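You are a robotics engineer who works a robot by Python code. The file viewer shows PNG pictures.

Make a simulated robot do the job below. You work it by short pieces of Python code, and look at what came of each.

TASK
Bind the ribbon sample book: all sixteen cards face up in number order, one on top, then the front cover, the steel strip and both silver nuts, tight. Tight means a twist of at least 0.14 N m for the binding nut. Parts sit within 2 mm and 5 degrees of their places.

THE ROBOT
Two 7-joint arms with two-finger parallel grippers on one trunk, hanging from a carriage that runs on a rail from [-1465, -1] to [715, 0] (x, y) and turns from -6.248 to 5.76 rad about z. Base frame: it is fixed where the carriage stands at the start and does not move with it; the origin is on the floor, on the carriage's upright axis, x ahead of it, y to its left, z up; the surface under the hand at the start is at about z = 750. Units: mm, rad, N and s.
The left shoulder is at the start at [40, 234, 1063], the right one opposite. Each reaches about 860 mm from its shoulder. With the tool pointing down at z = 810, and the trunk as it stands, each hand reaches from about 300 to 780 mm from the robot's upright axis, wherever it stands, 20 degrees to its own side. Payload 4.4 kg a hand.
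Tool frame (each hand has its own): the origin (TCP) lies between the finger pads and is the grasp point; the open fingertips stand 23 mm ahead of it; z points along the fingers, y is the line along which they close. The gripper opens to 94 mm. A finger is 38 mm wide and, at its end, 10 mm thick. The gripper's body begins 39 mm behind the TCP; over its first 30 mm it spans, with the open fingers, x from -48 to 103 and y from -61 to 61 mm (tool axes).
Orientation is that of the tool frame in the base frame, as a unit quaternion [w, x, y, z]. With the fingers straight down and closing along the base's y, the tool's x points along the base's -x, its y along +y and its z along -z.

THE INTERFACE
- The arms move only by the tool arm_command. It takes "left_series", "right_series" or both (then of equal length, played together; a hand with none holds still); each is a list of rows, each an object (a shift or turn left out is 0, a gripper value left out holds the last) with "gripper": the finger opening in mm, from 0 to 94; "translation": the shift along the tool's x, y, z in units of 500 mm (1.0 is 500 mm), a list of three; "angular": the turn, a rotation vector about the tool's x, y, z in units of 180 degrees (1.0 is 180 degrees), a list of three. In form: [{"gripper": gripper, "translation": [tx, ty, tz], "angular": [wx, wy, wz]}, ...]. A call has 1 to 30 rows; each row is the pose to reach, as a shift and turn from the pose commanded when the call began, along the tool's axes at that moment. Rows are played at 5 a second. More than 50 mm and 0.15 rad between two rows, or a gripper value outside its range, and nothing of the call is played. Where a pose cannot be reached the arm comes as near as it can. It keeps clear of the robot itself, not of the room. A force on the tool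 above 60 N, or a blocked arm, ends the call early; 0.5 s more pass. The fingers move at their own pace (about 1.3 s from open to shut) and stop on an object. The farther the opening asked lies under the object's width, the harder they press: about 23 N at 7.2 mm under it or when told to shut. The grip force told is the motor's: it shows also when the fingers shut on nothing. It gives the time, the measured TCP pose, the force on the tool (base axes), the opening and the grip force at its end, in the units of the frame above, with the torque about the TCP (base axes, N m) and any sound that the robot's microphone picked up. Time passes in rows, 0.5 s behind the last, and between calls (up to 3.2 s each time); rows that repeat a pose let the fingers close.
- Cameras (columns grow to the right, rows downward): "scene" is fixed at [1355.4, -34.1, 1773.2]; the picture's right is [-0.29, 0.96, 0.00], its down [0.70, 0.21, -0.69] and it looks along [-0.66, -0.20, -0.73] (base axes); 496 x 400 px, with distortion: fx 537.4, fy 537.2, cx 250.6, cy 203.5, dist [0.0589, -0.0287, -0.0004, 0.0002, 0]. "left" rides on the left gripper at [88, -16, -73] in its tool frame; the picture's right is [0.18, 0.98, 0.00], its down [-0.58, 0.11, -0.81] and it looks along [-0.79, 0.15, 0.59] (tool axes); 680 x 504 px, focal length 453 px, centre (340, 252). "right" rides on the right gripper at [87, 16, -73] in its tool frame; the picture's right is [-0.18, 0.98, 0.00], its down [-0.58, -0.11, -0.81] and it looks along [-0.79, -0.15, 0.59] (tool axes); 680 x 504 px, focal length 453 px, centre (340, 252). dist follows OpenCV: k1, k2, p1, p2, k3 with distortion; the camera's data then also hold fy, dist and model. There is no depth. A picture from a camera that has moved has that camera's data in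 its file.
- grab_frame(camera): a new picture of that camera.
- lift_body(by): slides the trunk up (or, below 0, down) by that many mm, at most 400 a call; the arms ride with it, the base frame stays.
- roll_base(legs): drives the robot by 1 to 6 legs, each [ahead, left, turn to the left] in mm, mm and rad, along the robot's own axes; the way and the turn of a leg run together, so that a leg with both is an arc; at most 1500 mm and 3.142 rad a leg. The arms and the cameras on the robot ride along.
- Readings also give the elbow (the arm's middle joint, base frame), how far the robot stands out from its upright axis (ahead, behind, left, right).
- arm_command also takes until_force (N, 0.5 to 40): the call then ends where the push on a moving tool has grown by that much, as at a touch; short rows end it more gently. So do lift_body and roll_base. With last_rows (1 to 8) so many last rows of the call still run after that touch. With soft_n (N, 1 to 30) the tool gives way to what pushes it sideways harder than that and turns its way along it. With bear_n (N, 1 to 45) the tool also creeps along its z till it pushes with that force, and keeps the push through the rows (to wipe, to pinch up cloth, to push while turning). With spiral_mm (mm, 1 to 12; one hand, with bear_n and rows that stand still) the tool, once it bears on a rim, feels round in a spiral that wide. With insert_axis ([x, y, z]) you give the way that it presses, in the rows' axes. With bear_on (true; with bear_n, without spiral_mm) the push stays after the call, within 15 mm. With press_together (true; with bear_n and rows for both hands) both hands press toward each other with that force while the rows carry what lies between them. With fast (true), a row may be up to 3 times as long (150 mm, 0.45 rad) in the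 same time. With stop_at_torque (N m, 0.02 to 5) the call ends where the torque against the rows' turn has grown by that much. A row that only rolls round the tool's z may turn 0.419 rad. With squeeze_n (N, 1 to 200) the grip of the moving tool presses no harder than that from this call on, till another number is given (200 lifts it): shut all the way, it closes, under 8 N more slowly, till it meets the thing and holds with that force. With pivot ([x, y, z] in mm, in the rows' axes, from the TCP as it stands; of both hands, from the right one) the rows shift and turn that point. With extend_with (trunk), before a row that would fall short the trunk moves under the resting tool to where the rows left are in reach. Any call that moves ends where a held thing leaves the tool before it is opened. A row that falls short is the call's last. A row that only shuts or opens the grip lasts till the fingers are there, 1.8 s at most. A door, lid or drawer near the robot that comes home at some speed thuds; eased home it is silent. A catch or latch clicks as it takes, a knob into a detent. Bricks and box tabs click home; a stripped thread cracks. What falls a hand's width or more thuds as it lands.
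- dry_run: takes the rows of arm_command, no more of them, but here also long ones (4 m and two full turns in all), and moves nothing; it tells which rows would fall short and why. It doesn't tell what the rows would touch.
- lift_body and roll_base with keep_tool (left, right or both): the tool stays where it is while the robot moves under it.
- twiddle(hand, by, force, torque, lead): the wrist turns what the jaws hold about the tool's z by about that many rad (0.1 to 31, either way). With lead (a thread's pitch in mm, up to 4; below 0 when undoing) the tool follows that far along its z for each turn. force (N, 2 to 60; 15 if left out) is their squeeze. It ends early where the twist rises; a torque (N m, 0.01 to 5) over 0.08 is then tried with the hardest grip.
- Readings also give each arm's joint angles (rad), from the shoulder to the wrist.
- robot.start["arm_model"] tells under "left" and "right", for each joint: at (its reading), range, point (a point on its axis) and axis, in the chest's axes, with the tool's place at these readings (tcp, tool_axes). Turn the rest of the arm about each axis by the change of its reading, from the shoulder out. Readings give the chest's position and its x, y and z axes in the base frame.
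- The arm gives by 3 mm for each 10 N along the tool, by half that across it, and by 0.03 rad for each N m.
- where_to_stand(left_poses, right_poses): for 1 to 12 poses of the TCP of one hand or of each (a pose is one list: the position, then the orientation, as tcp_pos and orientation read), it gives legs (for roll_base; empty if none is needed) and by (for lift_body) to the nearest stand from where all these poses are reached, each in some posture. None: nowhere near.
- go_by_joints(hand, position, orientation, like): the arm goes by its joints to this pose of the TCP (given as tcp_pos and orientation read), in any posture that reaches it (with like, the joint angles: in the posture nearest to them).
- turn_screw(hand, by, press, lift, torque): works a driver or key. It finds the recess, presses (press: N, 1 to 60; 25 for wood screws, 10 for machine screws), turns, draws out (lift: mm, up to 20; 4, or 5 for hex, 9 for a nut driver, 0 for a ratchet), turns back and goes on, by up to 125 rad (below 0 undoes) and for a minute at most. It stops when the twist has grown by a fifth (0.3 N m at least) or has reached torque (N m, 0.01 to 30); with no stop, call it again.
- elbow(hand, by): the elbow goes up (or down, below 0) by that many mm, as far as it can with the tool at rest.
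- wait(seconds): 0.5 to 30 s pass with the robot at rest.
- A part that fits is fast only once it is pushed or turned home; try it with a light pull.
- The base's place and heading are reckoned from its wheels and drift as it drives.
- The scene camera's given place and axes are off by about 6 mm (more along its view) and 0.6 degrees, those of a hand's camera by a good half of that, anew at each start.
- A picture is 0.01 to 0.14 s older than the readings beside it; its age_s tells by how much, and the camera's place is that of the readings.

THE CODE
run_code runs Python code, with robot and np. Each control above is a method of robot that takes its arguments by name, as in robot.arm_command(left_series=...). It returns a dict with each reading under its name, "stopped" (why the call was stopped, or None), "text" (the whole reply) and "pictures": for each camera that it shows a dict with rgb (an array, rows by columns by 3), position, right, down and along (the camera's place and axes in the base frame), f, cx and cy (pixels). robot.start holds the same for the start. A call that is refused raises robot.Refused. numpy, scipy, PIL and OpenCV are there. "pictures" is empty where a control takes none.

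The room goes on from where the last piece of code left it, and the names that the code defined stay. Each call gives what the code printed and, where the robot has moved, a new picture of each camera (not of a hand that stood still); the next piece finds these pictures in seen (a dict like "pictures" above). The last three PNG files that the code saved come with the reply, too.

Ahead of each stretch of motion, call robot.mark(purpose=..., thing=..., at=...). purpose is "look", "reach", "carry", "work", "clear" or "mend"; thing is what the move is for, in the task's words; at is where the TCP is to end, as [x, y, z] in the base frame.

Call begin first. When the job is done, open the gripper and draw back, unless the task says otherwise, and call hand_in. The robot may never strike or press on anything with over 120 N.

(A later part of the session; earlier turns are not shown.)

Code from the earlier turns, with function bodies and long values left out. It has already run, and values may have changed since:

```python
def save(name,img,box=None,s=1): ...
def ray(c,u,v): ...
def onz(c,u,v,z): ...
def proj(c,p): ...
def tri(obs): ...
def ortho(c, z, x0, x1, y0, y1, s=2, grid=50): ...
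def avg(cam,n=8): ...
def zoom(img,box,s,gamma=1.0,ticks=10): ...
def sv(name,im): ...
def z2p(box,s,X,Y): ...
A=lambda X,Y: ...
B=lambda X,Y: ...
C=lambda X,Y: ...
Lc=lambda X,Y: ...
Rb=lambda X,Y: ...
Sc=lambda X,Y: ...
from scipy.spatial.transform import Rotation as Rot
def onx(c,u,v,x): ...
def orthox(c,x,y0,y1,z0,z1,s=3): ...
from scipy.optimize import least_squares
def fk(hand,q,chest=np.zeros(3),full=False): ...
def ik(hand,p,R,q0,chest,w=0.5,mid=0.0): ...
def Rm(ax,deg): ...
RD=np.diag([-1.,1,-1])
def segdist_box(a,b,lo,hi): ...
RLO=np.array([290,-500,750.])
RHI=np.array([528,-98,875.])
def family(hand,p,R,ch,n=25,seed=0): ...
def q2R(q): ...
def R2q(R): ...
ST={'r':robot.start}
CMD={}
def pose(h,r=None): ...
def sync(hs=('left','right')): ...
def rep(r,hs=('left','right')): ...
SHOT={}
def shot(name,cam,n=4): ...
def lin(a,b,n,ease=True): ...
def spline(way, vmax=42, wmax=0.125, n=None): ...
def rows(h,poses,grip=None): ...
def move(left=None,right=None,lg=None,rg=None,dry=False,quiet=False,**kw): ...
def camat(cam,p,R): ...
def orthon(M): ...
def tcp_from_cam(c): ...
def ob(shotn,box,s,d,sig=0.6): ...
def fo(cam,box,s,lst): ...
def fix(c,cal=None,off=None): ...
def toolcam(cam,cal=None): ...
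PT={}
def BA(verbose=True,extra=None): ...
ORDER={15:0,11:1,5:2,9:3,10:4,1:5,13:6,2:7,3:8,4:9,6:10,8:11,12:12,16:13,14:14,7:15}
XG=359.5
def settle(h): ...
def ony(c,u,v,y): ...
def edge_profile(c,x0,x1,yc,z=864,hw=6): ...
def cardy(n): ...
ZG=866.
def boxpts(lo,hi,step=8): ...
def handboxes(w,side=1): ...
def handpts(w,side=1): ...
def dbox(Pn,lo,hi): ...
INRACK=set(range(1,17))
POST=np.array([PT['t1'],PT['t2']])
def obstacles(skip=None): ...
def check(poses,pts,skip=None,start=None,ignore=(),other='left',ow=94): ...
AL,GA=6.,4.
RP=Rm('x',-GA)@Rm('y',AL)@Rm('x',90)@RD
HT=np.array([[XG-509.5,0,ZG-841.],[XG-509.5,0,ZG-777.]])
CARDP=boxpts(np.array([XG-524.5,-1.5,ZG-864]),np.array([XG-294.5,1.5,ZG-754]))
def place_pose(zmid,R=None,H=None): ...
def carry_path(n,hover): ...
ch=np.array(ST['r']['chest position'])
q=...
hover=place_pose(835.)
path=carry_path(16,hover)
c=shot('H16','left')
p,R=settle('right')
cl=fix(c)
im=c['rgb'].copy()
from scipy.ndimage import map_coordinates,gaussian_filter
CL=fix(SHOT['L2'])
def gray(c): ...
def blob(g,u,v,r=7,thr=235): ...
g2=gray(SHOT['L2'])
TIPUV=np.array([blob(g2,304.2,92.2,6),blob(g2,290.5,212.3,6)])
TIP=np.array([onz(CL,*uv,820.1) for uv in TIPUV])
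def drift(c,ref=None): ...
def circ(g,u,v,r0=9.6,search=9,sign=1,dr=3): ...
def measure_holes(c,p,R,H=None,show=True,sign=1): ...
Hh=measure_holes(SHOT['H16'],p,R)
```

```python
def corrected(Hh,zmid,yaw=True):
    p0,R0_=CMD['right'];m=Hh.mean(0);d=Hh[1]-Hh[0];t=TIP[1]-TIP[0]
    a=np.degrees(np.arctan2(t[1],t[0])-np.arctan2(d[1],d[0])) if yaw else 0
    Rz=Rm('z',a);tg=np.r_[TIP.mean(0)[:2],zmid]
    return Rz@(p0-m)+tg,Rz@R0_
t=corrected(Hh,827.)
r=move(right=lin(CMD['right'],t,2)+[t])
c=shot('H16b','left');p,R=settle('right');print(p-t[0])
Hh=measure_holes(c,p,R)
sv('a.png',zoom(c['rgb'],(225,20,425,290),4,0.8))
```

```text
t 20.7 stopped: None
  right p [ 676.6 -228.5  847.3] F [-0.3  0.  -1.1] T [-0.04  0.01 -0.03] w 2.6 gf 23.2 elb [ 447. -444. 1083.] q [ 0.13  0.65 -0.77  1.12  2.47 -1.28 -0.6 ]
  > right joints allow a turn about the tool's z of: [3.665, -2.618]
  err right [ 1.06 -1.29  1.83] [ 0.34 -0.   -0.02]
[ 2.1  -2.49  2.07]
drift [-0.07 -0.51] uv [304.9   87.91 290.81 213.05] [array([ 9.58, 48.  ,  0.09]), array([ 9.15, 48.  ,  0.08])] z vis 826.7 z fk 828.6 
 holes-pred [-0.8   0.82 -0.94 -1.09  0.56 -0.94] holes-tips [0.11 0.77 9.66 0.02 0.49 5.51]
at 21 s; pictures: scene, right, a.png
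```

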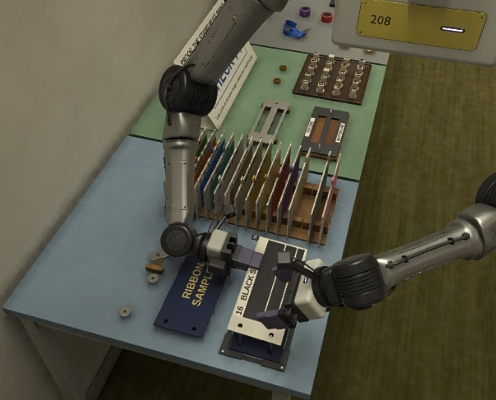

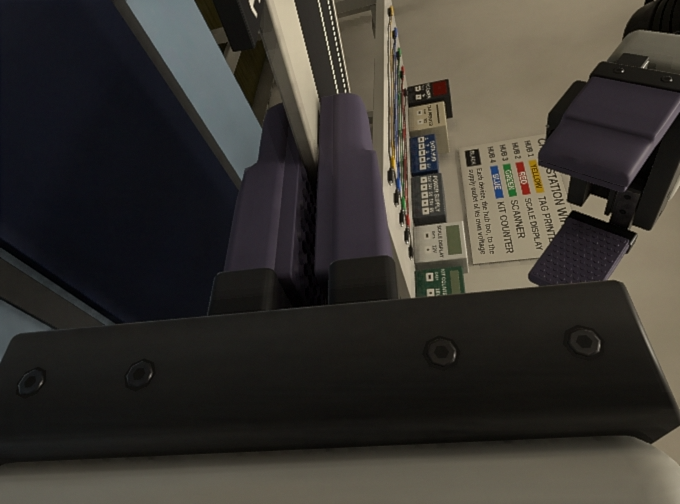

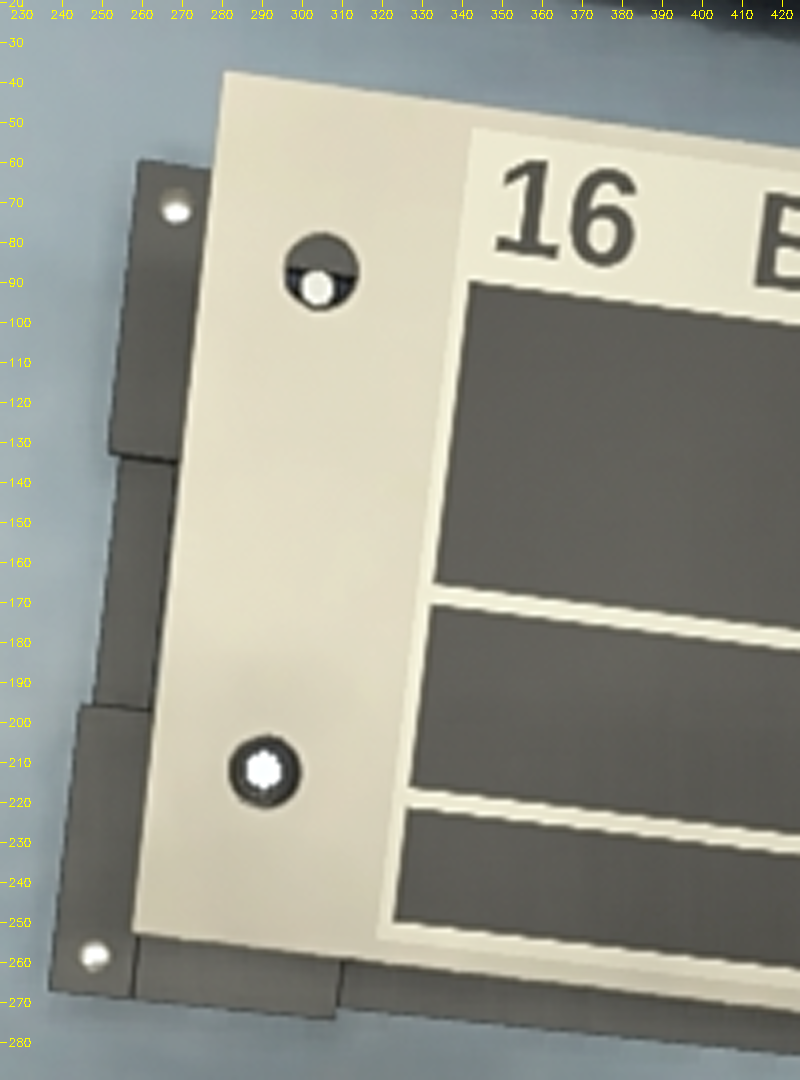

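```python
t=corrected(Hh,801.5,False)
r=move(right=lin(CMD['right'],t,6,False)+[t],until_force=5)
c=shot('H16c','left');p,R=settle('right');print(p,t[0])
sv('a.png',zoom(c['rgb'],(200,0,680,300),3,0.8))
```

```text
t 22.4 stopped: None
  right p [ 675.8 -228.1  819.9] F [ 0.1  0.1 -0.5] T [-0.01  0.03 -0.04] w 2.6 gf 23.2 elb [ 454. -420. 1068.] q [ 0.16  0.58 -0.78  0.97  2.45 -1.35 -0.66]
  > right joints allow a turn about the tool's z of: [3.84, -2.443]
  err right [ 0.32 -0.26  0.62] [ 0.34 -0.   -0.02]
[ 676.63 -228.63  821.42] [ 675.48 -227.84  819.28]
at 22 s; pictures: scene, right, a.png
```

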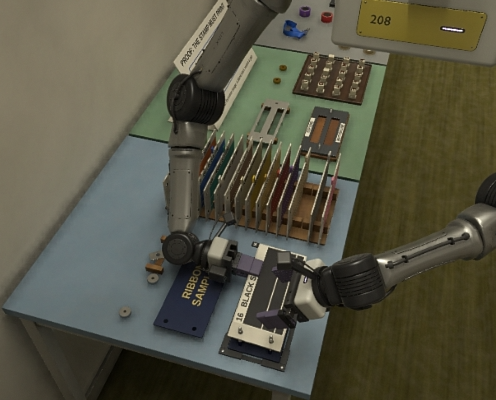

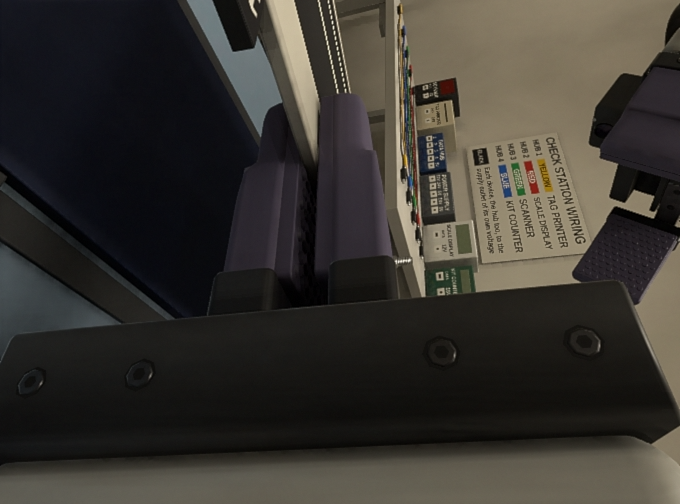

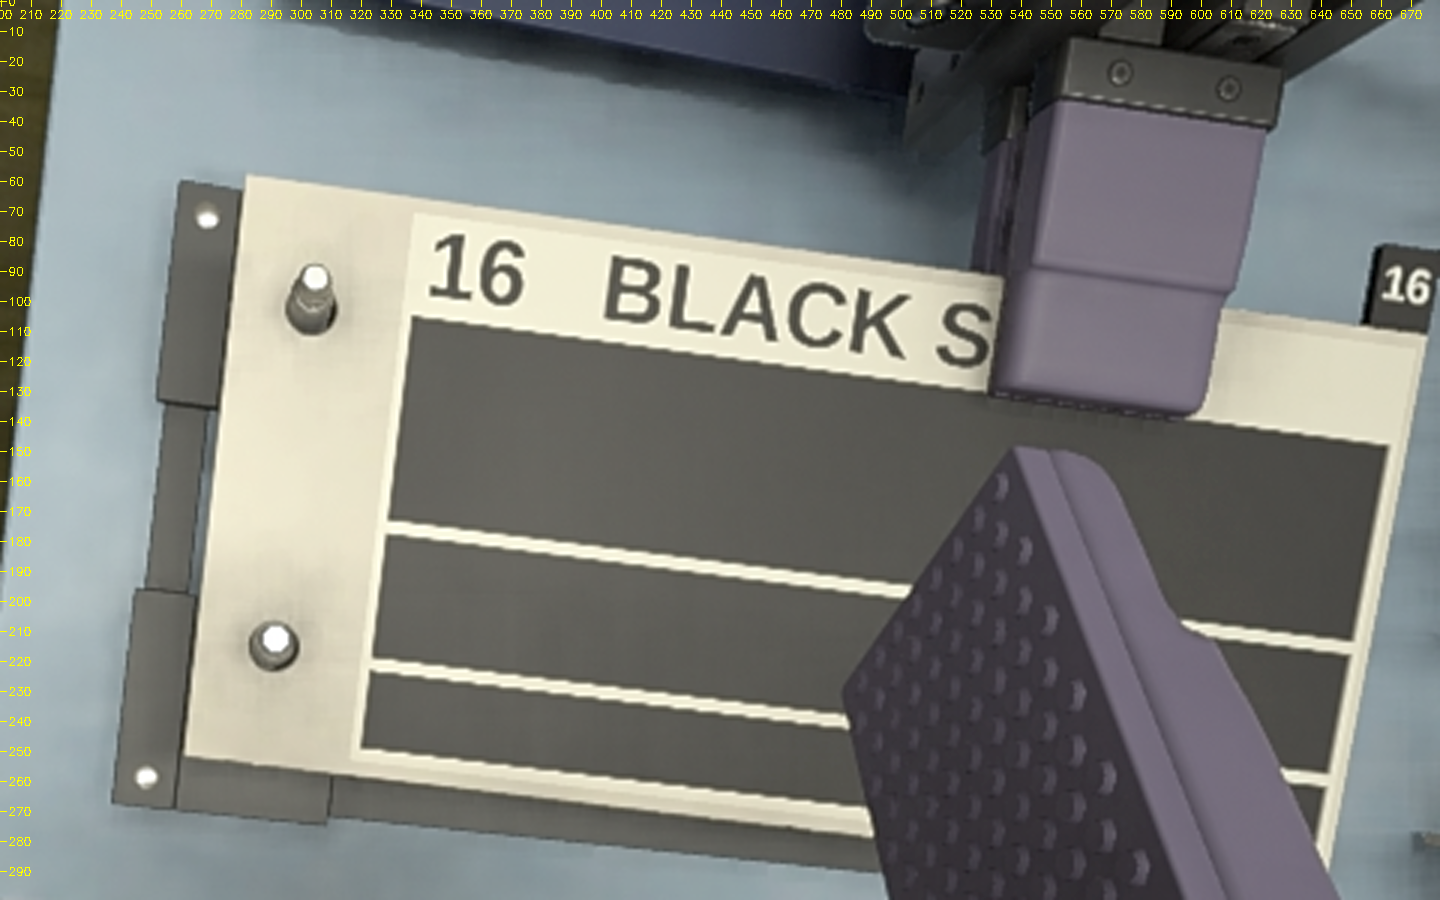

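```python
t=CMD['right']
for w in (60,70,76,84): print(w,check([(t[0]+[0,-32,2],t[1])],handpts(w),None,t))
robot.mark(purpose='clear',thing='card 16',at=(t[0]+[0,-32,0]).round().tolist())
r=move(right=[t],rg=70)
c=shot('H16d','left')
sv('a.png',zoom(c['rgb'],(200,0,680,300),3,0.8))
```

```text
60 {'cover': (5.8, 0), 'table': (22.6, 0), 'jig': (20.1, 0), 'posts': (118.7, 0), 'rackbase': (93.4, 0), 'cards': (44.3, 0), 'left': (108.1, 0)}
70 {'cover': (5.5, 0), 'table': (19.6, 0), 'jig': (15.1, 0), 'posts': (118.7, 0), 'rackbase': (93.4, 0), 'cards': (44.3, 0), 'left': (104.9, 0)}
76 {'cover': (2.5, 0), 'table': (16.7, 0), 'jig': (12.2, 0), 'posts': (118.7, 0), 'rackbase': (93.4, 0), 'cards': (44.3, 0), 'left': (103.1, 0)}
84 {'cover': (0.0, 0), 'table': (12.7, 0), 'jig': (8.2, 0), 'posts': (118.7, 0), 'rackbase': (93.4, 0), 'cards': (44.3, 0), 'left': (100.6, 0)}
t 23.8 stopped: None
  right p [ 676.9 -229.8  818.7] F [0.2 0.4 0.1] T [-0.02  0.01  0.07] w 70.2 gf 0.4 elb [ 458. -423. 1070.] q [ 0.16  0.58 -0.78  0.97  2.45 -1.35 -0.66]
  > right joints allow a turn about the tool's z of: [3.84, -2.443]
  err right [ 1.42 -1.96 -0.58] [ 0.18 -0.08  0.07]
at 24 s; pictures: scene, right, a.png
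```

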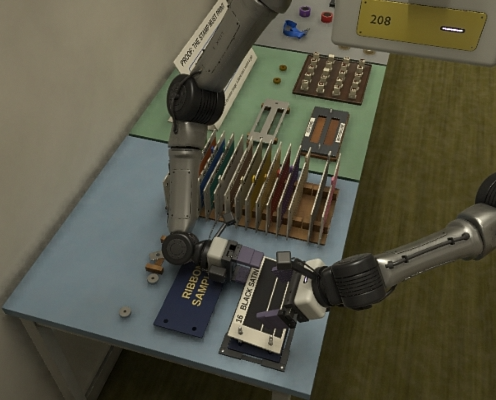

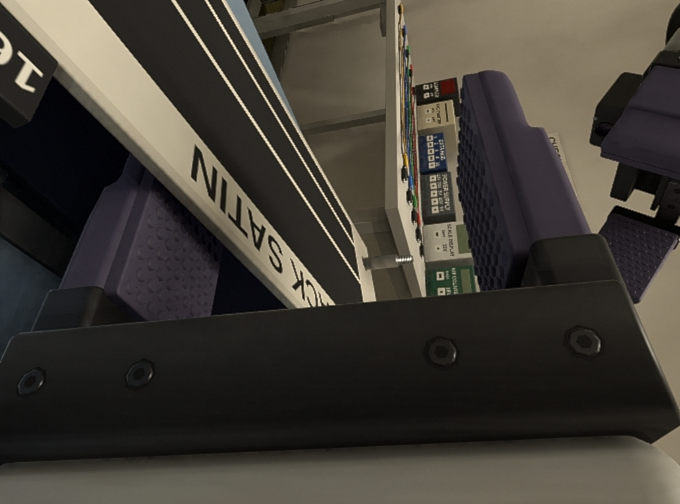

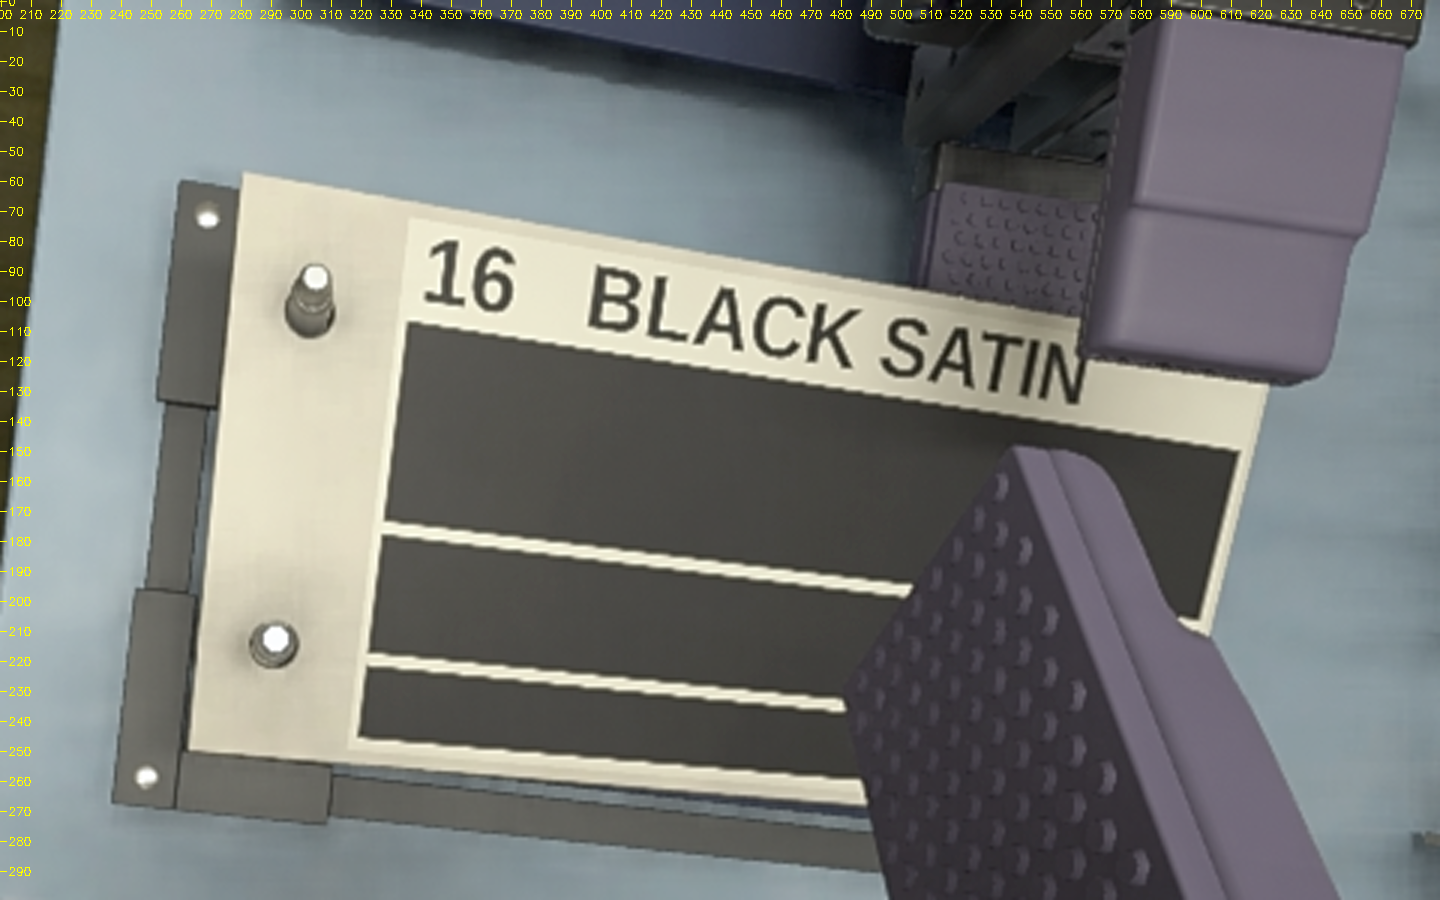

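```python
t=CMD['right']
r=move(right=lin(t,(t[0]+[0,-34,3],t[1]),3))
c=shot('H16e','left')
sv('a.png',zoom(c['rgb'],(200,0,680,300),3,0.8))
```

```text
t 24.8 stopped: None
  right p [ 677.  -262.1  824. ] F [-0.2 -0.1  0.5] T [-0.01 -0.03  0.01] w 70.2 gf 0.0 elb [ 454. -433. 1077.] q [ 0.17  0.61 -0.75  0.92  2.45 -1.42 -0.67]
  > right joints allow a turn about the tool's z of: [3.84, -2.443]
  err right [ 1.52 -0.26  1.72] [ 0.18 -0.08  0.07]
at 25 s; pictures: scene, right, a.png
```

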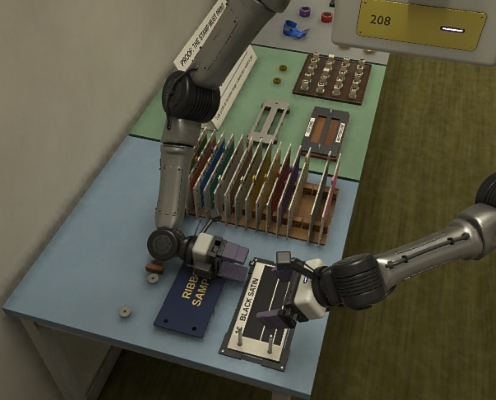

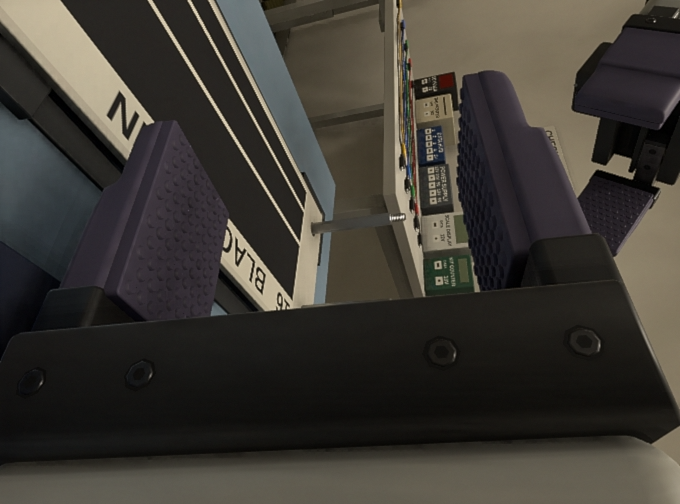

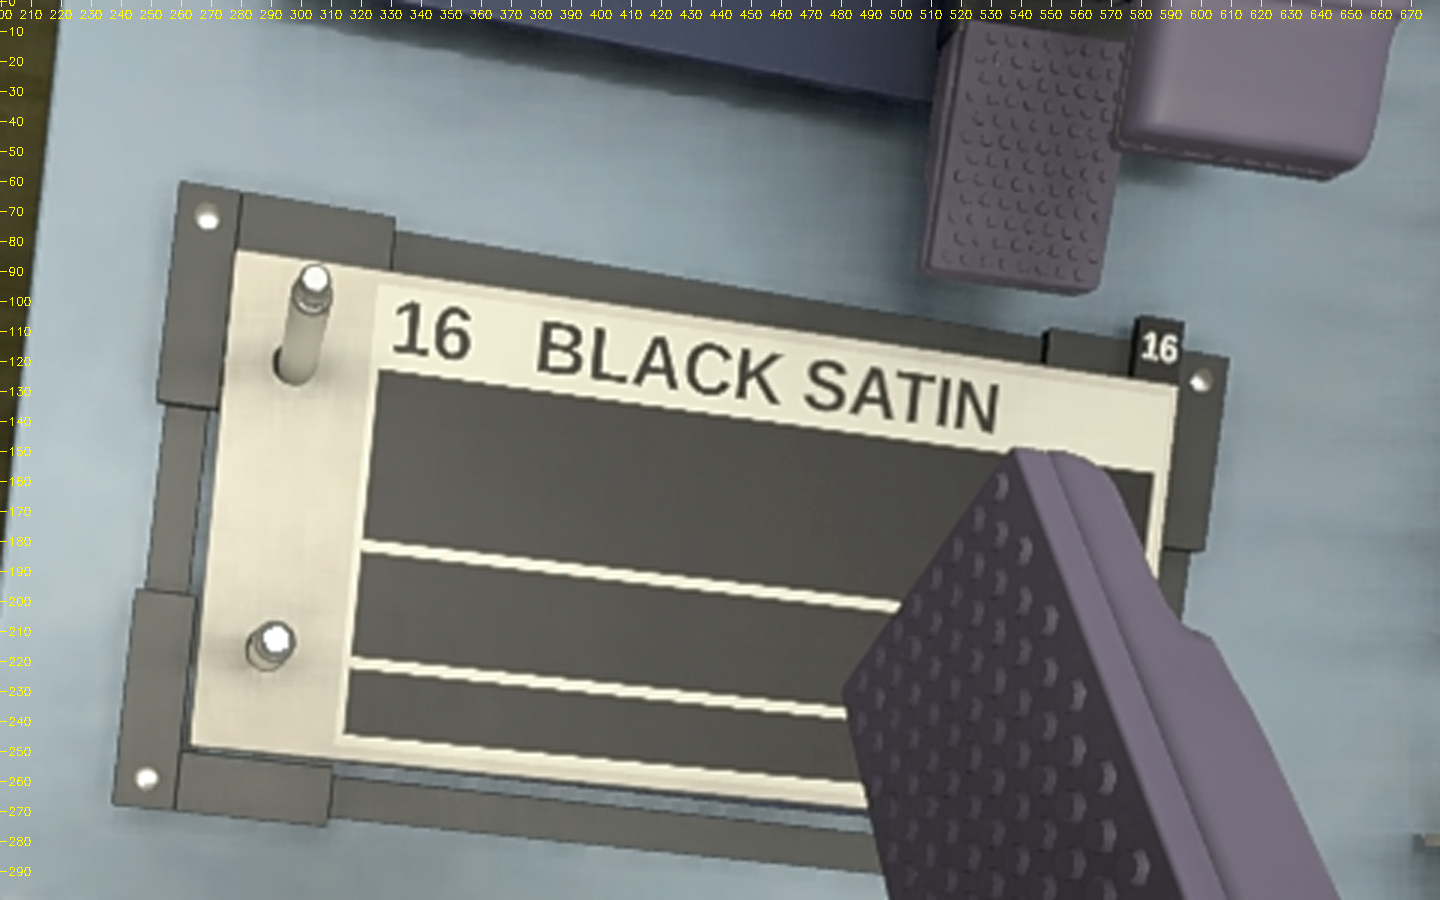

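```python
def edge_line(c,z,axis,c0,rng,sign,hw=6,cam=None,dv=(0,0),chan=None):
    # finds an edge near coordinate c0 (axis 0: x=const, axis 1: y=const) on the plane z
    cam=cam or CL;g=gaussian_filter(gray(c) if chan is None else chan,.5);s=np.arange(c0-hw,c0+hw,.05);out=[]
    for a in rng:
        Pw=np.c_[s,np.full_like(s,a),np.full_like(s,z)] if axis==0 else np.c_[np.full_like(s,a),s,np.full_like(s,z)]
        uv=proj(cam,Pw)+dv;pr=map_coordinates(g,[uv[:,1],uv[:,0]],order=1);pr=gaussian_filter(pr,5);d=sign*np.gradient(pr)
        out.append((a,s[d.argmax()],d.max()))
    out=np.array(out);f=least_squares(lambda x:x[0]+x[1]*(out[:,0]-out[:,0].mean())-out[:,1],[np.median(out[:,1]),0],loss='cauchy',f_scale=.2)
    return lambda a:f.x[0]+f.x[1]*(a-out[:,0].mean())
c=SHOT['L2']
e1=edge_line(c,753,1,-229,np.arange(660,790,5),-1,3);e2=edge_line(c,753,1,-119,np.arange(690,790,5),1,3);e3=edge_line(c,753,0,841,np.arange(-190,-160,3),1,3)
print('back cover',e1(826),e1(726),e1(611),e2(826),e2(726),e2(611),e3(-174))
BC=lambda x:(e1(x)+e2(x))/2
def top_pose(c,z):
    dv=drift(c);a=edge_line(c,z,1,-230,np.arange(615,835,4),1,5,dv=dv);b=edge_line(c,z,0,841,np.arange(-225,-125,4),-1,4,dv=dv)
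    print('top part: long edge off by (holes, middle, far end)',np.array([a(x)+55-BC(x) for x in(826,726,611)]),'end edge',round(b(-174)-e3(-174),2))
top_pose(SHOT['H16e'],756)
sv('a.png',np.hstack([ortho(dict(CL,rgb=SHOT['L2']['rgb']),753,590,860,-260,-90,4,20),ortho(dict(CL,rgb=SHOT['H16e']['rgb']),756,590,860,-260,-90,4,20)]))
```

```text
back cover -228.99149798446248 -228.84468342392543 -228.67584667930782 -119.10460294992347 -119.12981281515677 -119.15880416017505 841.1257406439396
top part: long edge off by (holes, middle, far end) [-0.73 -2.7  -4.96] end edge -0.2
at 25 s; pictures: a.png
```

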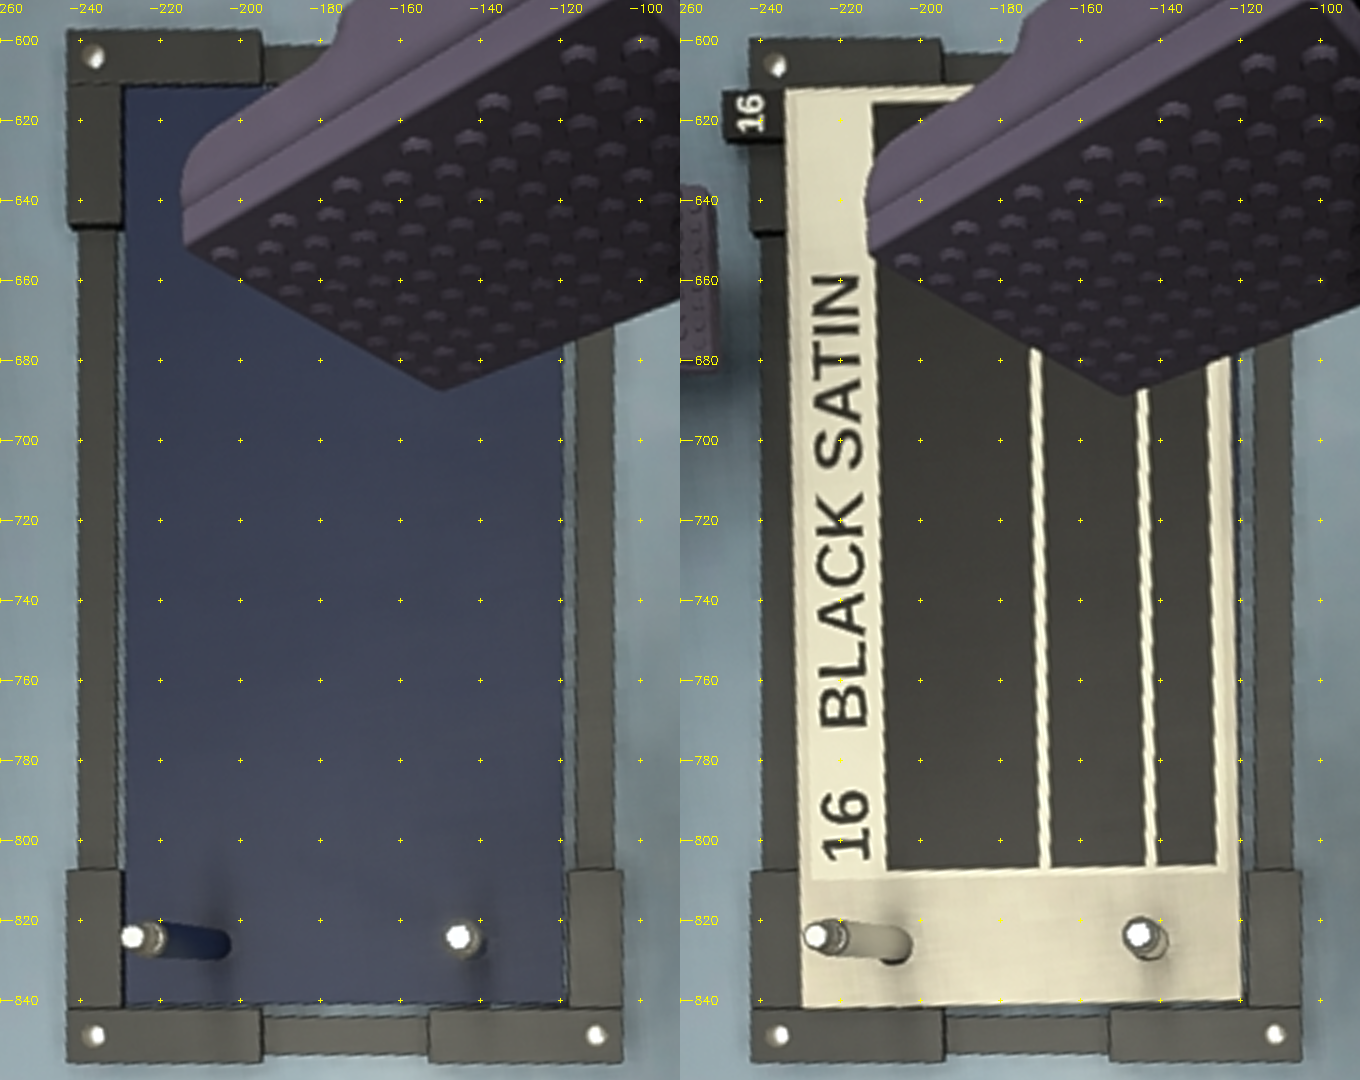

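```python
def cardy(n): return -494.6+26.0*ORDER[n]
YB=0.6
def back_path(n,hover_only=False,s=None):
    y=cardy(n)+YB;s=s or CMD['right'];ps,Rs=s
    rv=Rot.from_matrix(Rs@RD.T).as_rotvec();Ri=lambda f:Rot.from_rotvec(rv*f).as_matrix()@RD
    way=[s,(ps+[-4,-6,22],Ri(0.93)),(np.array([635,ps[1]+(y-ps[1])*0.12,895]),Ri(0.55)),(np.array([545,ps[1]+(y-ps[1])*0.55,918]),Ri(0.15)),
         (np.array([440,y,916]),RD),(np.array([XG+6,y,912]),RD)]
    way+= [(np.array([XG,y,906]),RD)] if hover_only else [(np.array([XG,y,895]),RD),(np.array([XG,y,ZG]),RD)]
    return spline(way,vmax=44,wmax=0.135)
def simq(path,q=None,every=2):
    q=np.array(ST['r']['right_joint angles']) if q is None else q;ch=np.array(ST['r']['chest position'])
    for i,(p,R) in enumerate(path):
        q,e=ik('right',p,R,q,ch);pts=fk('right',q,ch,True)[2]
        if i%every==0 or i==len(path)-1: print(p.round(),q,round(e,1),pts[3].round(),round(segdist_box(pts[3],pts[5],RLO,RHI)))
    return q
path=back_path(15,True);print(len(path),check(path,handpts(40),None,CMD['right']))
q=simq(path)
sav=CMD['right'];CMD['right']=(np.array([XG,cardy(15),ZG]),RD)
p2=carry_path(15,place_pose(829));print(len(p2),check(p2,CARDP,15,CMD['right']),check(p2,handpts(3),15,CMD['right']));CMD['right']=sav
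q=simq(p2,q)
```

```text
17 {'cover': (13.1, 0), 'table': (29.9, 0), 'jig': (38.6, 0), 'posts': (131.3, 0), 'rackbase': (99.0, 0), 'cards': (2.0, 16), 'left': (121.5, 2)}
[ 674. -265.  834.] [ 0.15  0.66 -0.76  1.03  2.43 -1.34 -0.62] 0.0 [ 446. -449. 1087.] 90
[ 662. -275.  866.] [ 0.09  0.86 -0.79  1.39  2.3  -1.05 -0.43] 0.0 [ 423. -504. 1131.] 126
[ 645. -283.  888.] [ 0.1   1.03 -0.88  1.66  2.06 -0.81 -0.17] 0.0 [ 419. -543. 1177.] 159
[ 622. -302.  902.] [ 0.13  1.16 -0.97  1.86  1.68 -0.69  0.2 ] 0.0 [ 418. -568. 1220.] 180
[ 587. -341.  913.] [ 0.08  1.29 -1.    2.02  1.27 -0.7   0.56] 0.0 [ 405. -588. 1263.] 195
[ 536. -400.  918.] [-0.03  1.44 -1.03  2.11  0.91 -0.68  0.83] 0.0 [ 392. -603. 1314.] 202
[ 485. -468.  917.] [-0.13  1.57 -1.11  2.09  0.66 -0.57  1.02] 0.0 [ 388. -610. 1361.] 204
[ 410. -494.  915.] [-0.2   1.64 -1.29  2.09  0.19 -0.47  1.42] 0.0 [ 385. -611. 1382.] 202
[ 360. -494.  906.] [-0.23  1.61 -1.4   2.07 -0.14 -0.46  1.7 ] 0.0 [ 380. -610. 1373.] 193
19 {'cover': (19.2, 8), 'table': (10.2, 0), 'jig': (48.4, 12), 'posts': (5.2, 18), 'rackbase': (0.0, 0), 'cards': (14.9, 6), 'left': (66.7, 17)} {'cover': (34.5, 18), 'table': (51.3, 18), 'jig': (54.9, 18), 'posts': (116.4, 18), 'rackbase': (73.7, 0), 'cards': (9.0, 0), 'left': (103.7, 18)}
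[ 363. -495.  883.] [-0.22  1.55 -1.4   2.01 -0.1  -0.45  1.65] 0.0 [ 375. -609. 1351.] 170
[ 438. -495.  898.] [-0.12  1.58 -1.27  2.03  0.39 -0.49  1.23] 0.0 [ 384. -610. 1361.] 185
[ 525. -495.  898.] [ 0.03  1.51 -1.17  1.96  0.81 -0.62  0.83] 0.0 [ 392. -607. 1337.] 185
[ 607. -486.  898.] [ 0.19  1.39 -1.09  1.84  1.07 -0.78  0.58] 0.0 [ 410. -598. 1298.] 201
[ 619. -428.  895.] [ 0.2   1.33 -1.06  1.81  1.39 -0.72  0.36] 0.0 [ 416. -592. 1277.] 198
[ 626. -373.  893.] [ 0.16  1.24 -1.01  1.77  1.73 -0.7   0.1 ] 0.0 [ 418. -581. 1248.] 184
[ 635. -322.  889.] [ 0.1   1.12 -0.92  1.68  2.02 -0.78 -0.15] 0.0 [ 416. -561. 1205.] 164
[ 643. -274.  882.] [ 0.06  0.96 -0.83  1.56  2.23 -0.91 -0.34] 0.0 [ 413. -528. 1157.] 137
[ 656. -241.  872.] [ 0.06  0.78 -0.77  1.36  2.4  -1.12 -0.5 ] 0.0 [ 418. -484. 1111.] 106
[ 677. -230.  849.] [ 0.14  0.65 -0.76  1.12  2.45 -1.29 -0.58] 0.0 [ 443. -443. 1083.] 92
at 25 s; pictures: none, as the robot has not moved
```

```python
path=back_path(15,True);path[-1]=(path[-1][0]+[0,0,2],path[-1][1])
robot.mark(purpose='reach',thing='card 15',at=[XG,cardy(15),ZG])
r=move(right=path,rg=[70,70]+[12]*(len(path)-2))
c=shot('R4','right');cf=fix(c);p,R=tcp_from_cam(c);print(p-path[-1][0])
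for i in range(0,5): 
    e=np.array(edge_profile(cf,338,352,-494.6+26*i,864.5));print(i,e,e.mean()-(-494.6+26*i))
sv('a.png',ortho(cf,864.5,320,440,-540,-360,6,20))
```

```text
t 28.7 stopped: None
  right p [ 361.2 -495.6  907.3] F [ 0.1 -0.3 -0.9] T [0.01 0.02 0.02] w 12.7 gf 0.1 elb [ 386. -609. 1377.] q [-0.18  1.62 -1.45  2.07 -0.16 -0.45  1.73]
  > right joints allow a turn about the tool's z of: [1.222, -4.712]
  err right [ 1.7 -1.6 -0.7] [ 0.23 -0.23  0.11]
[ 2.23 -0.34 -0.9 ]
0 [-495.4 -492.4] 0.7000000000015234
1 [-469.4 -466.3] 0.7500000000015348
2 [-443.4 -440.4] 0.7000000000015234
3 [-417.4 -414.4] 0.7000000000015234
4 [-396.6 -396.6] -6.0
at 29 s; pictures: scene, right, a.png
```

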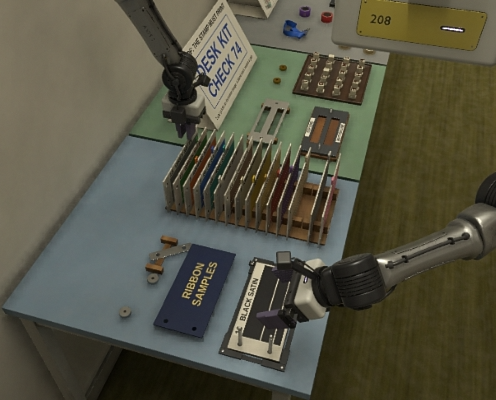

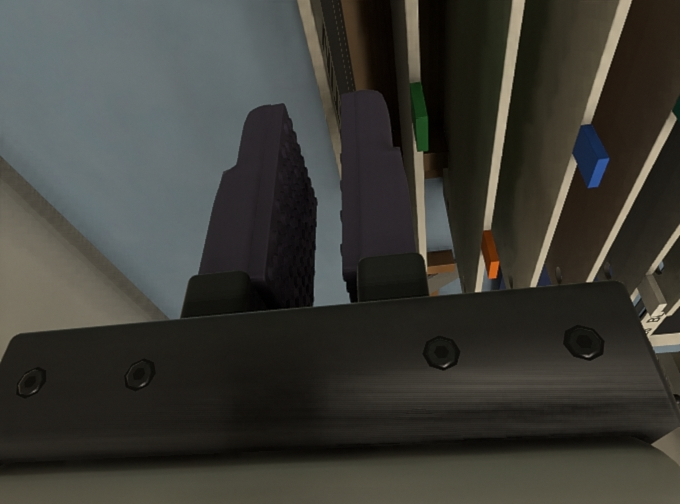

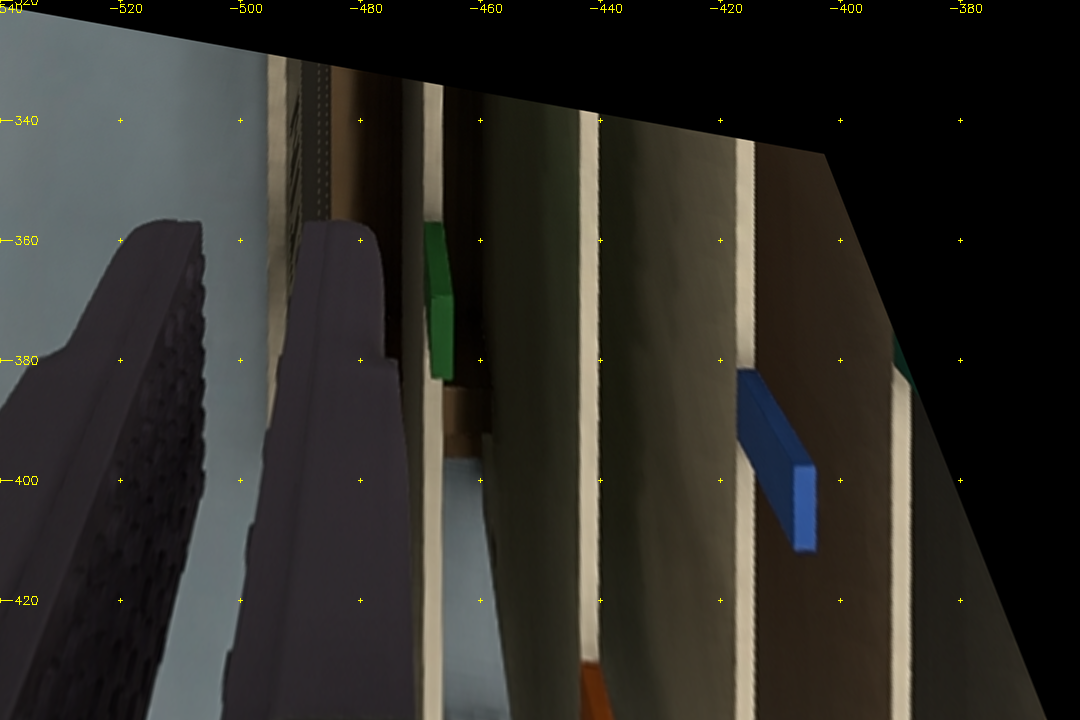

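```python
def cardy(n): return -494.3+25.95*ORDER[n]
BIAS=np.array([-1.5,2.2,-1.0])
def tilt(k):
    al,ga=(6.,4.) if k<13 else (5.,3.5) if k<14 else (4.,3.)
    return Rm('x',-ga)@Rm('y',al)@Rm('x',90)@RD
def stack(): return 753+3.0*(16-len(INRACK)-(1 if ST.get('held') else 0))
def carry(n):
    global Hh
    w=ST['r']['right_gripper_width'];assert 1.5<w<4.5,w
    k=16-n;hv=place_pose(830.,tilt(k));hv=(hv[0]+BIAS,hv[1])
    robot.mark(purpose='carry',thing='card %d'%n,at=(hv[0]-[0,0,28]).round().tolist())
    path=carry_path(n,hv);r=move(right=path+[hv],quiet=True);INRACK.discard(n);ST['held']=n
    print('card',n,'stopped',r['stopped'],'w',r['right_gripper_width'],'F',r['right_wrist_force'],'elbow',r['right_elbow'],[l for l in r['text'].split('\n') if 'sound' in l or 'short' in l])
    c=shot('H%d'%n,'left',3);p,R=settle('right')
    Hh=measure_holes(c,(p+pose('right')[0])/2,R)
    return c
g=np.array([XG,cardy(15)+YB,ZG])
r=move(right=lin(CMD['right'],(g,RD),3)+[(g,RD)]*2,rg=[12,12,12,0,0])
c=carry(15)
sv('a.png',zoom(c['rgb'],(200,0,680,300),2,0.8,20))
```

```text
t 30.6 stopped: None
  right p [ 362.8 -492.5  866.1] F [ 1.6 -0.2 -0.9] T [-0.06 -0.04  0.01] w 2.9 gf 23.1 elb [ 377. -606. 1336.] q [-0.18  1.51 -1.44  1.96 -0.13 -0.45  1.68]
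  > right joints allow a turn about the tool's z of: [1.396, -4.712]
  err right [3.3 1.2 0.1] [-0.23 -0.34  0.  ]
card 15 stopped None w 2.9 F [0.1, 0.5, -0.3] elbow [442.7, -447.4, 1085.5] []
drift [ 0.52 -0.38] uv [307.07  88.25 292.95 214.58] [array([ 9.85, 48.  ,  0.11]), array([ 9.34, 48.  ,  0.1 ])] z vis 828.9 z fk 830.4 
 holes-pred [-0.72  1.57 -0.77 -1.13  1.35 -0.77] holes-tips [-0.93  1.5  11.94 -1.11  1.23  7.22]
at 35 s; pictures: scene, right, a.png
```

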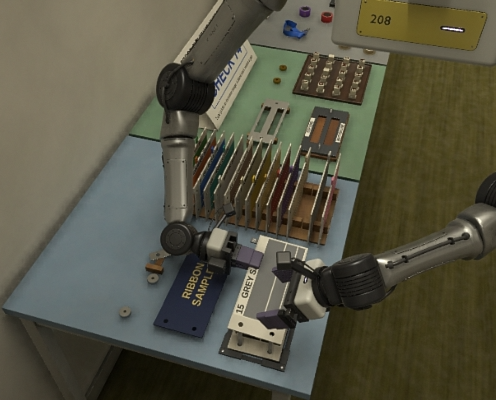

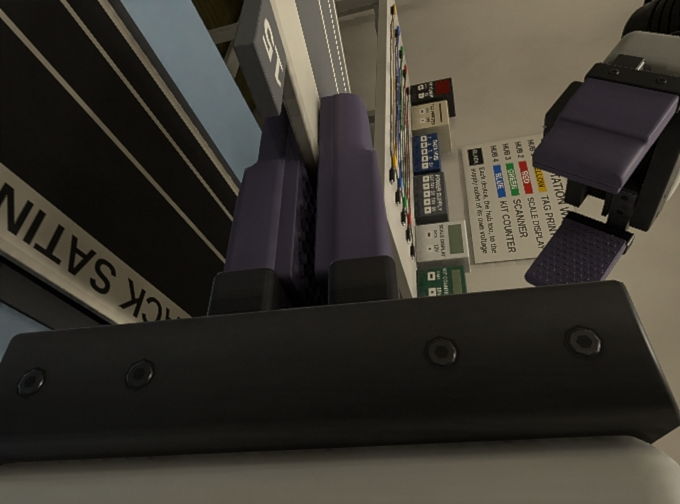

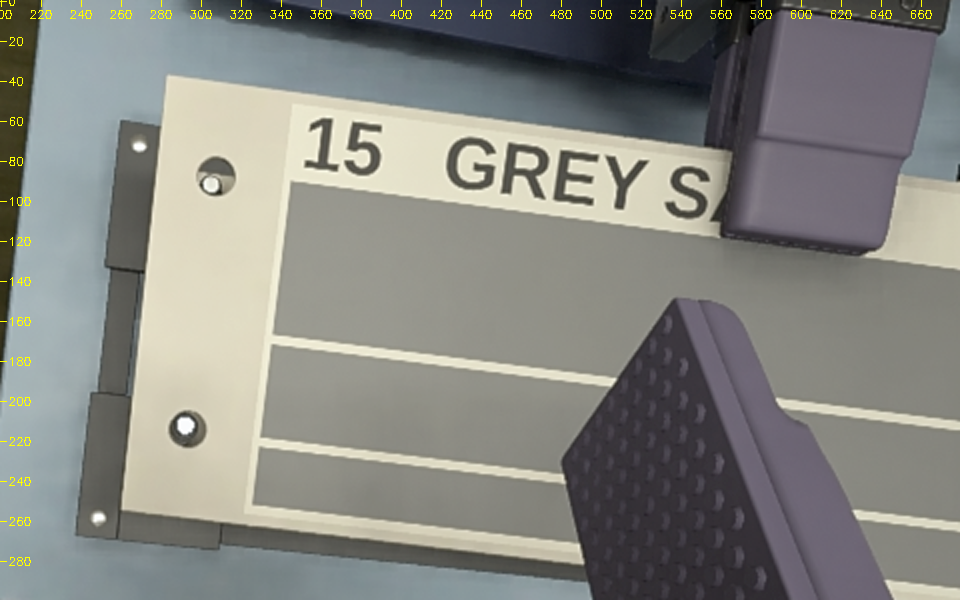

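```python
def thread():
    n=ST['held'];k=16-n;top=753+3.0*k
    zf=max(801.5,top+(8.0 if k<13 else 7.0 if k<14 else 6.5))
    z0=Hh[:,2].mean();a=corrected(Hh,z0-2);b=corrected(Hh,zf)
    assert np.abs(Hh-TIP)[:,:2].max()<5
    r=move(right=[a]+lin(a,b,5,False),until_force=5,quiet=True)
    print('threaded',n,'stopped',r['stopped'],'p',r['right_tcp_pos'],'F',r['right_wrist_force'],'T',r['right_wrist_torque'],'w',r['right_gripper_width'])
    return r['stopped'] is None and np.linalg.norm(r['right_wrist_force'])<4
def say(r): return [l for l in r['text'].split('\n') if not any(l.startswith(k) for k in ('left','right','clock','trunk travel','robot x','stands out','chest'))]
def release(nxt=None):
    n=ST['held'];k=16-n;top=753+3.0*k;t=CMD['right']
    w=float(np.clip(2*(t[0][2]+0.8-13-3-top),12,70));back=46 if 9<=n<=13 else 32
    robot.mark(purpose='clear',thing='card %d'%n,at=(t[0]+[0,-back,3]).round().tolist())
    e=(t[0]+[0,-back,3],t[1])
    r=move(right=[t]+lin(t,e,3),rg=w,quiet=True);ST['held']=None
    print('released',n,'w',r['right_gripper_width'],'stopped',r['stopped'],'F',r['right_wrist_force'],say(r))
    c=shot('D%d'%n,'left',3);dv=drift(c);g=gray(c);z=top+3
    top_pose(c,z)
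    a=edge_line(c,z,1,-230,np.arange(800,838,2),1,6,dv=dv);b=edge_line(c,z,1,-119.5,np.arange(812,838,2),-1,4,dv=dv)
    print('width at stack height (110 if seated)',round(b(826)-a(826),2))
    return c,b(826)-a(826)
def fetch(n):
    assert ST['held'] is None
    path=back_path(n);robot.mark(purpose='reach',thing='card %d'%n,at=[XG,round(cardy(n)),ZG])
    r=move(right=path+[path[-1]]*2,rg=[None,None]+[12]*(len(path)-2)+[0,0],quiet=True)
    print('gripped',n,'stopped',r['stopped'],'err',np.array(r['right_tcp_pos'])-path[-1][0],'F',r['right_wrist_force'],'w',r['right_gripper_width'],say(r))
    return r['stopped'] is None and 1.5<r['right_gripper_width']<4.5
if thread():
    c,wd=release()
    sv('a.png',zoom(c['rgb'],(200,0,680,300),2,0.8,20))
    path=back_path(14);print(len(path),check(path,handpts(12),None,CMD['right']));print(np.array([p for p,R in path]).round()[-9:])
```

```text
threaded 15 stopped None p [677.6, -228.8, 821.5] F [-0.2, -0.4, -0.9] T [-0.05, 0.02, 0.0] w 2.9
released 15 w 70.5 stopped None F [-0.5, 0.0, -0.1] []
top part: long edge off by (holes, middle, far end) [-0.66 -2.52 -4.65] end edge 0.09
width at stack height (110 if seated) 109.88
17 {'cover': (14.3, 0), 'table': (31.1, 0), 'jig': (53.7, 0), 'posts': (130.3, 0), 'rackbase': (68.0, 16), 'cards': (3.8, 16), 'left': (118.2, 6)}
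[[ 586. -214.  914.]
 [ 561. -199.  917.]
 [ 528. -177.  918.]
 [ 494. -152.  917.]
 [ 456. -133.  916.]
 [ 414. -130.  915.]
 [ 371. -130.  913.]
 [ 360. -130.  883.]
 [ 360. -130.  866.]]
at 39 s; pictures: scene, right, a.png
```

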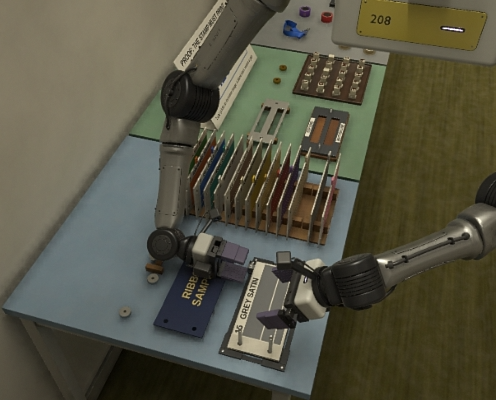

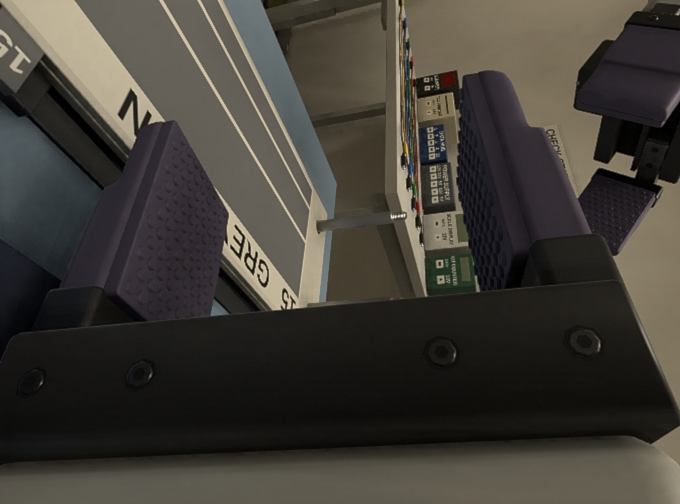

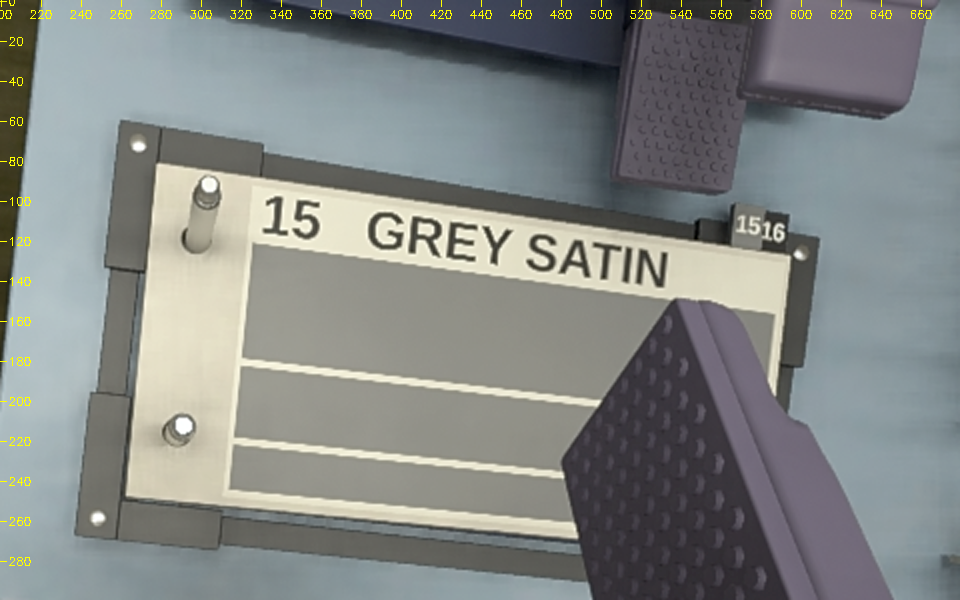

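```python
def fetch(n):
    assert ST['held'] is None
    path=back_path(n,True);h=(path[-1][0]+[0,0,2],RD);path[-1]=h;g=(np.array([XG,cardy(n)+YB,ZG]),RD)
    path+=[(h[0]-[0,0,d],RD) for d in (6,20,34)]+[g]
    robot.mark(purpose='reach',thing='card %d'%n,at=[XG,round(cardy(n)),ZG])
    r=move(right=path+[g]*2,rg=[None,None]+[12]*(len(path)-2)+[0,0],quiet=True)
    print('gripped',n,'stopped',r['stopped'],'err',np.array(r['right_tcp_pos'])-g[0],'F',r['right_wrist_force'],'w',r['right_gripper_width'],say(r))
    return r['stopped'] is None and 1.5<r['right_gripper_width']<4.5 and np.linalg.norm(r['right_wrist_force'])<8
BIAS=np.array([-0.9,1.4,-1.0])
if fetch(14):
    c=carry(14);sv('a.png',zoom(c['rgb'],(200,0,680,300),2,0.8,20))
```

```text
gripped 14 stopped None err [ 1.5 -1.1  0.8] F [0.0, 0.5, -0.9] w 2.6 []
card 14 stopped None w 2.6 F [0.1, 0.0, 0.0] elbow [442.2, -447.1, 1084.9] []
drift [-0.61  0.09] uv [304.87  84.71 291.37 211.44] [array([ 9.82, 42.  ,  0.1 ]), array([ 9.35, 48.  ,  0.1 ])] z vis 829.1 z fk 829.8 
 holes-pred [ 0.25  0.49 -0.36 -0.24  0.39 -0.36] holes-tips [ 0.36 -0.12 11.77 -0.13 -0.29  6.99]
at 49 s; pictures: scene, right, a.png
```

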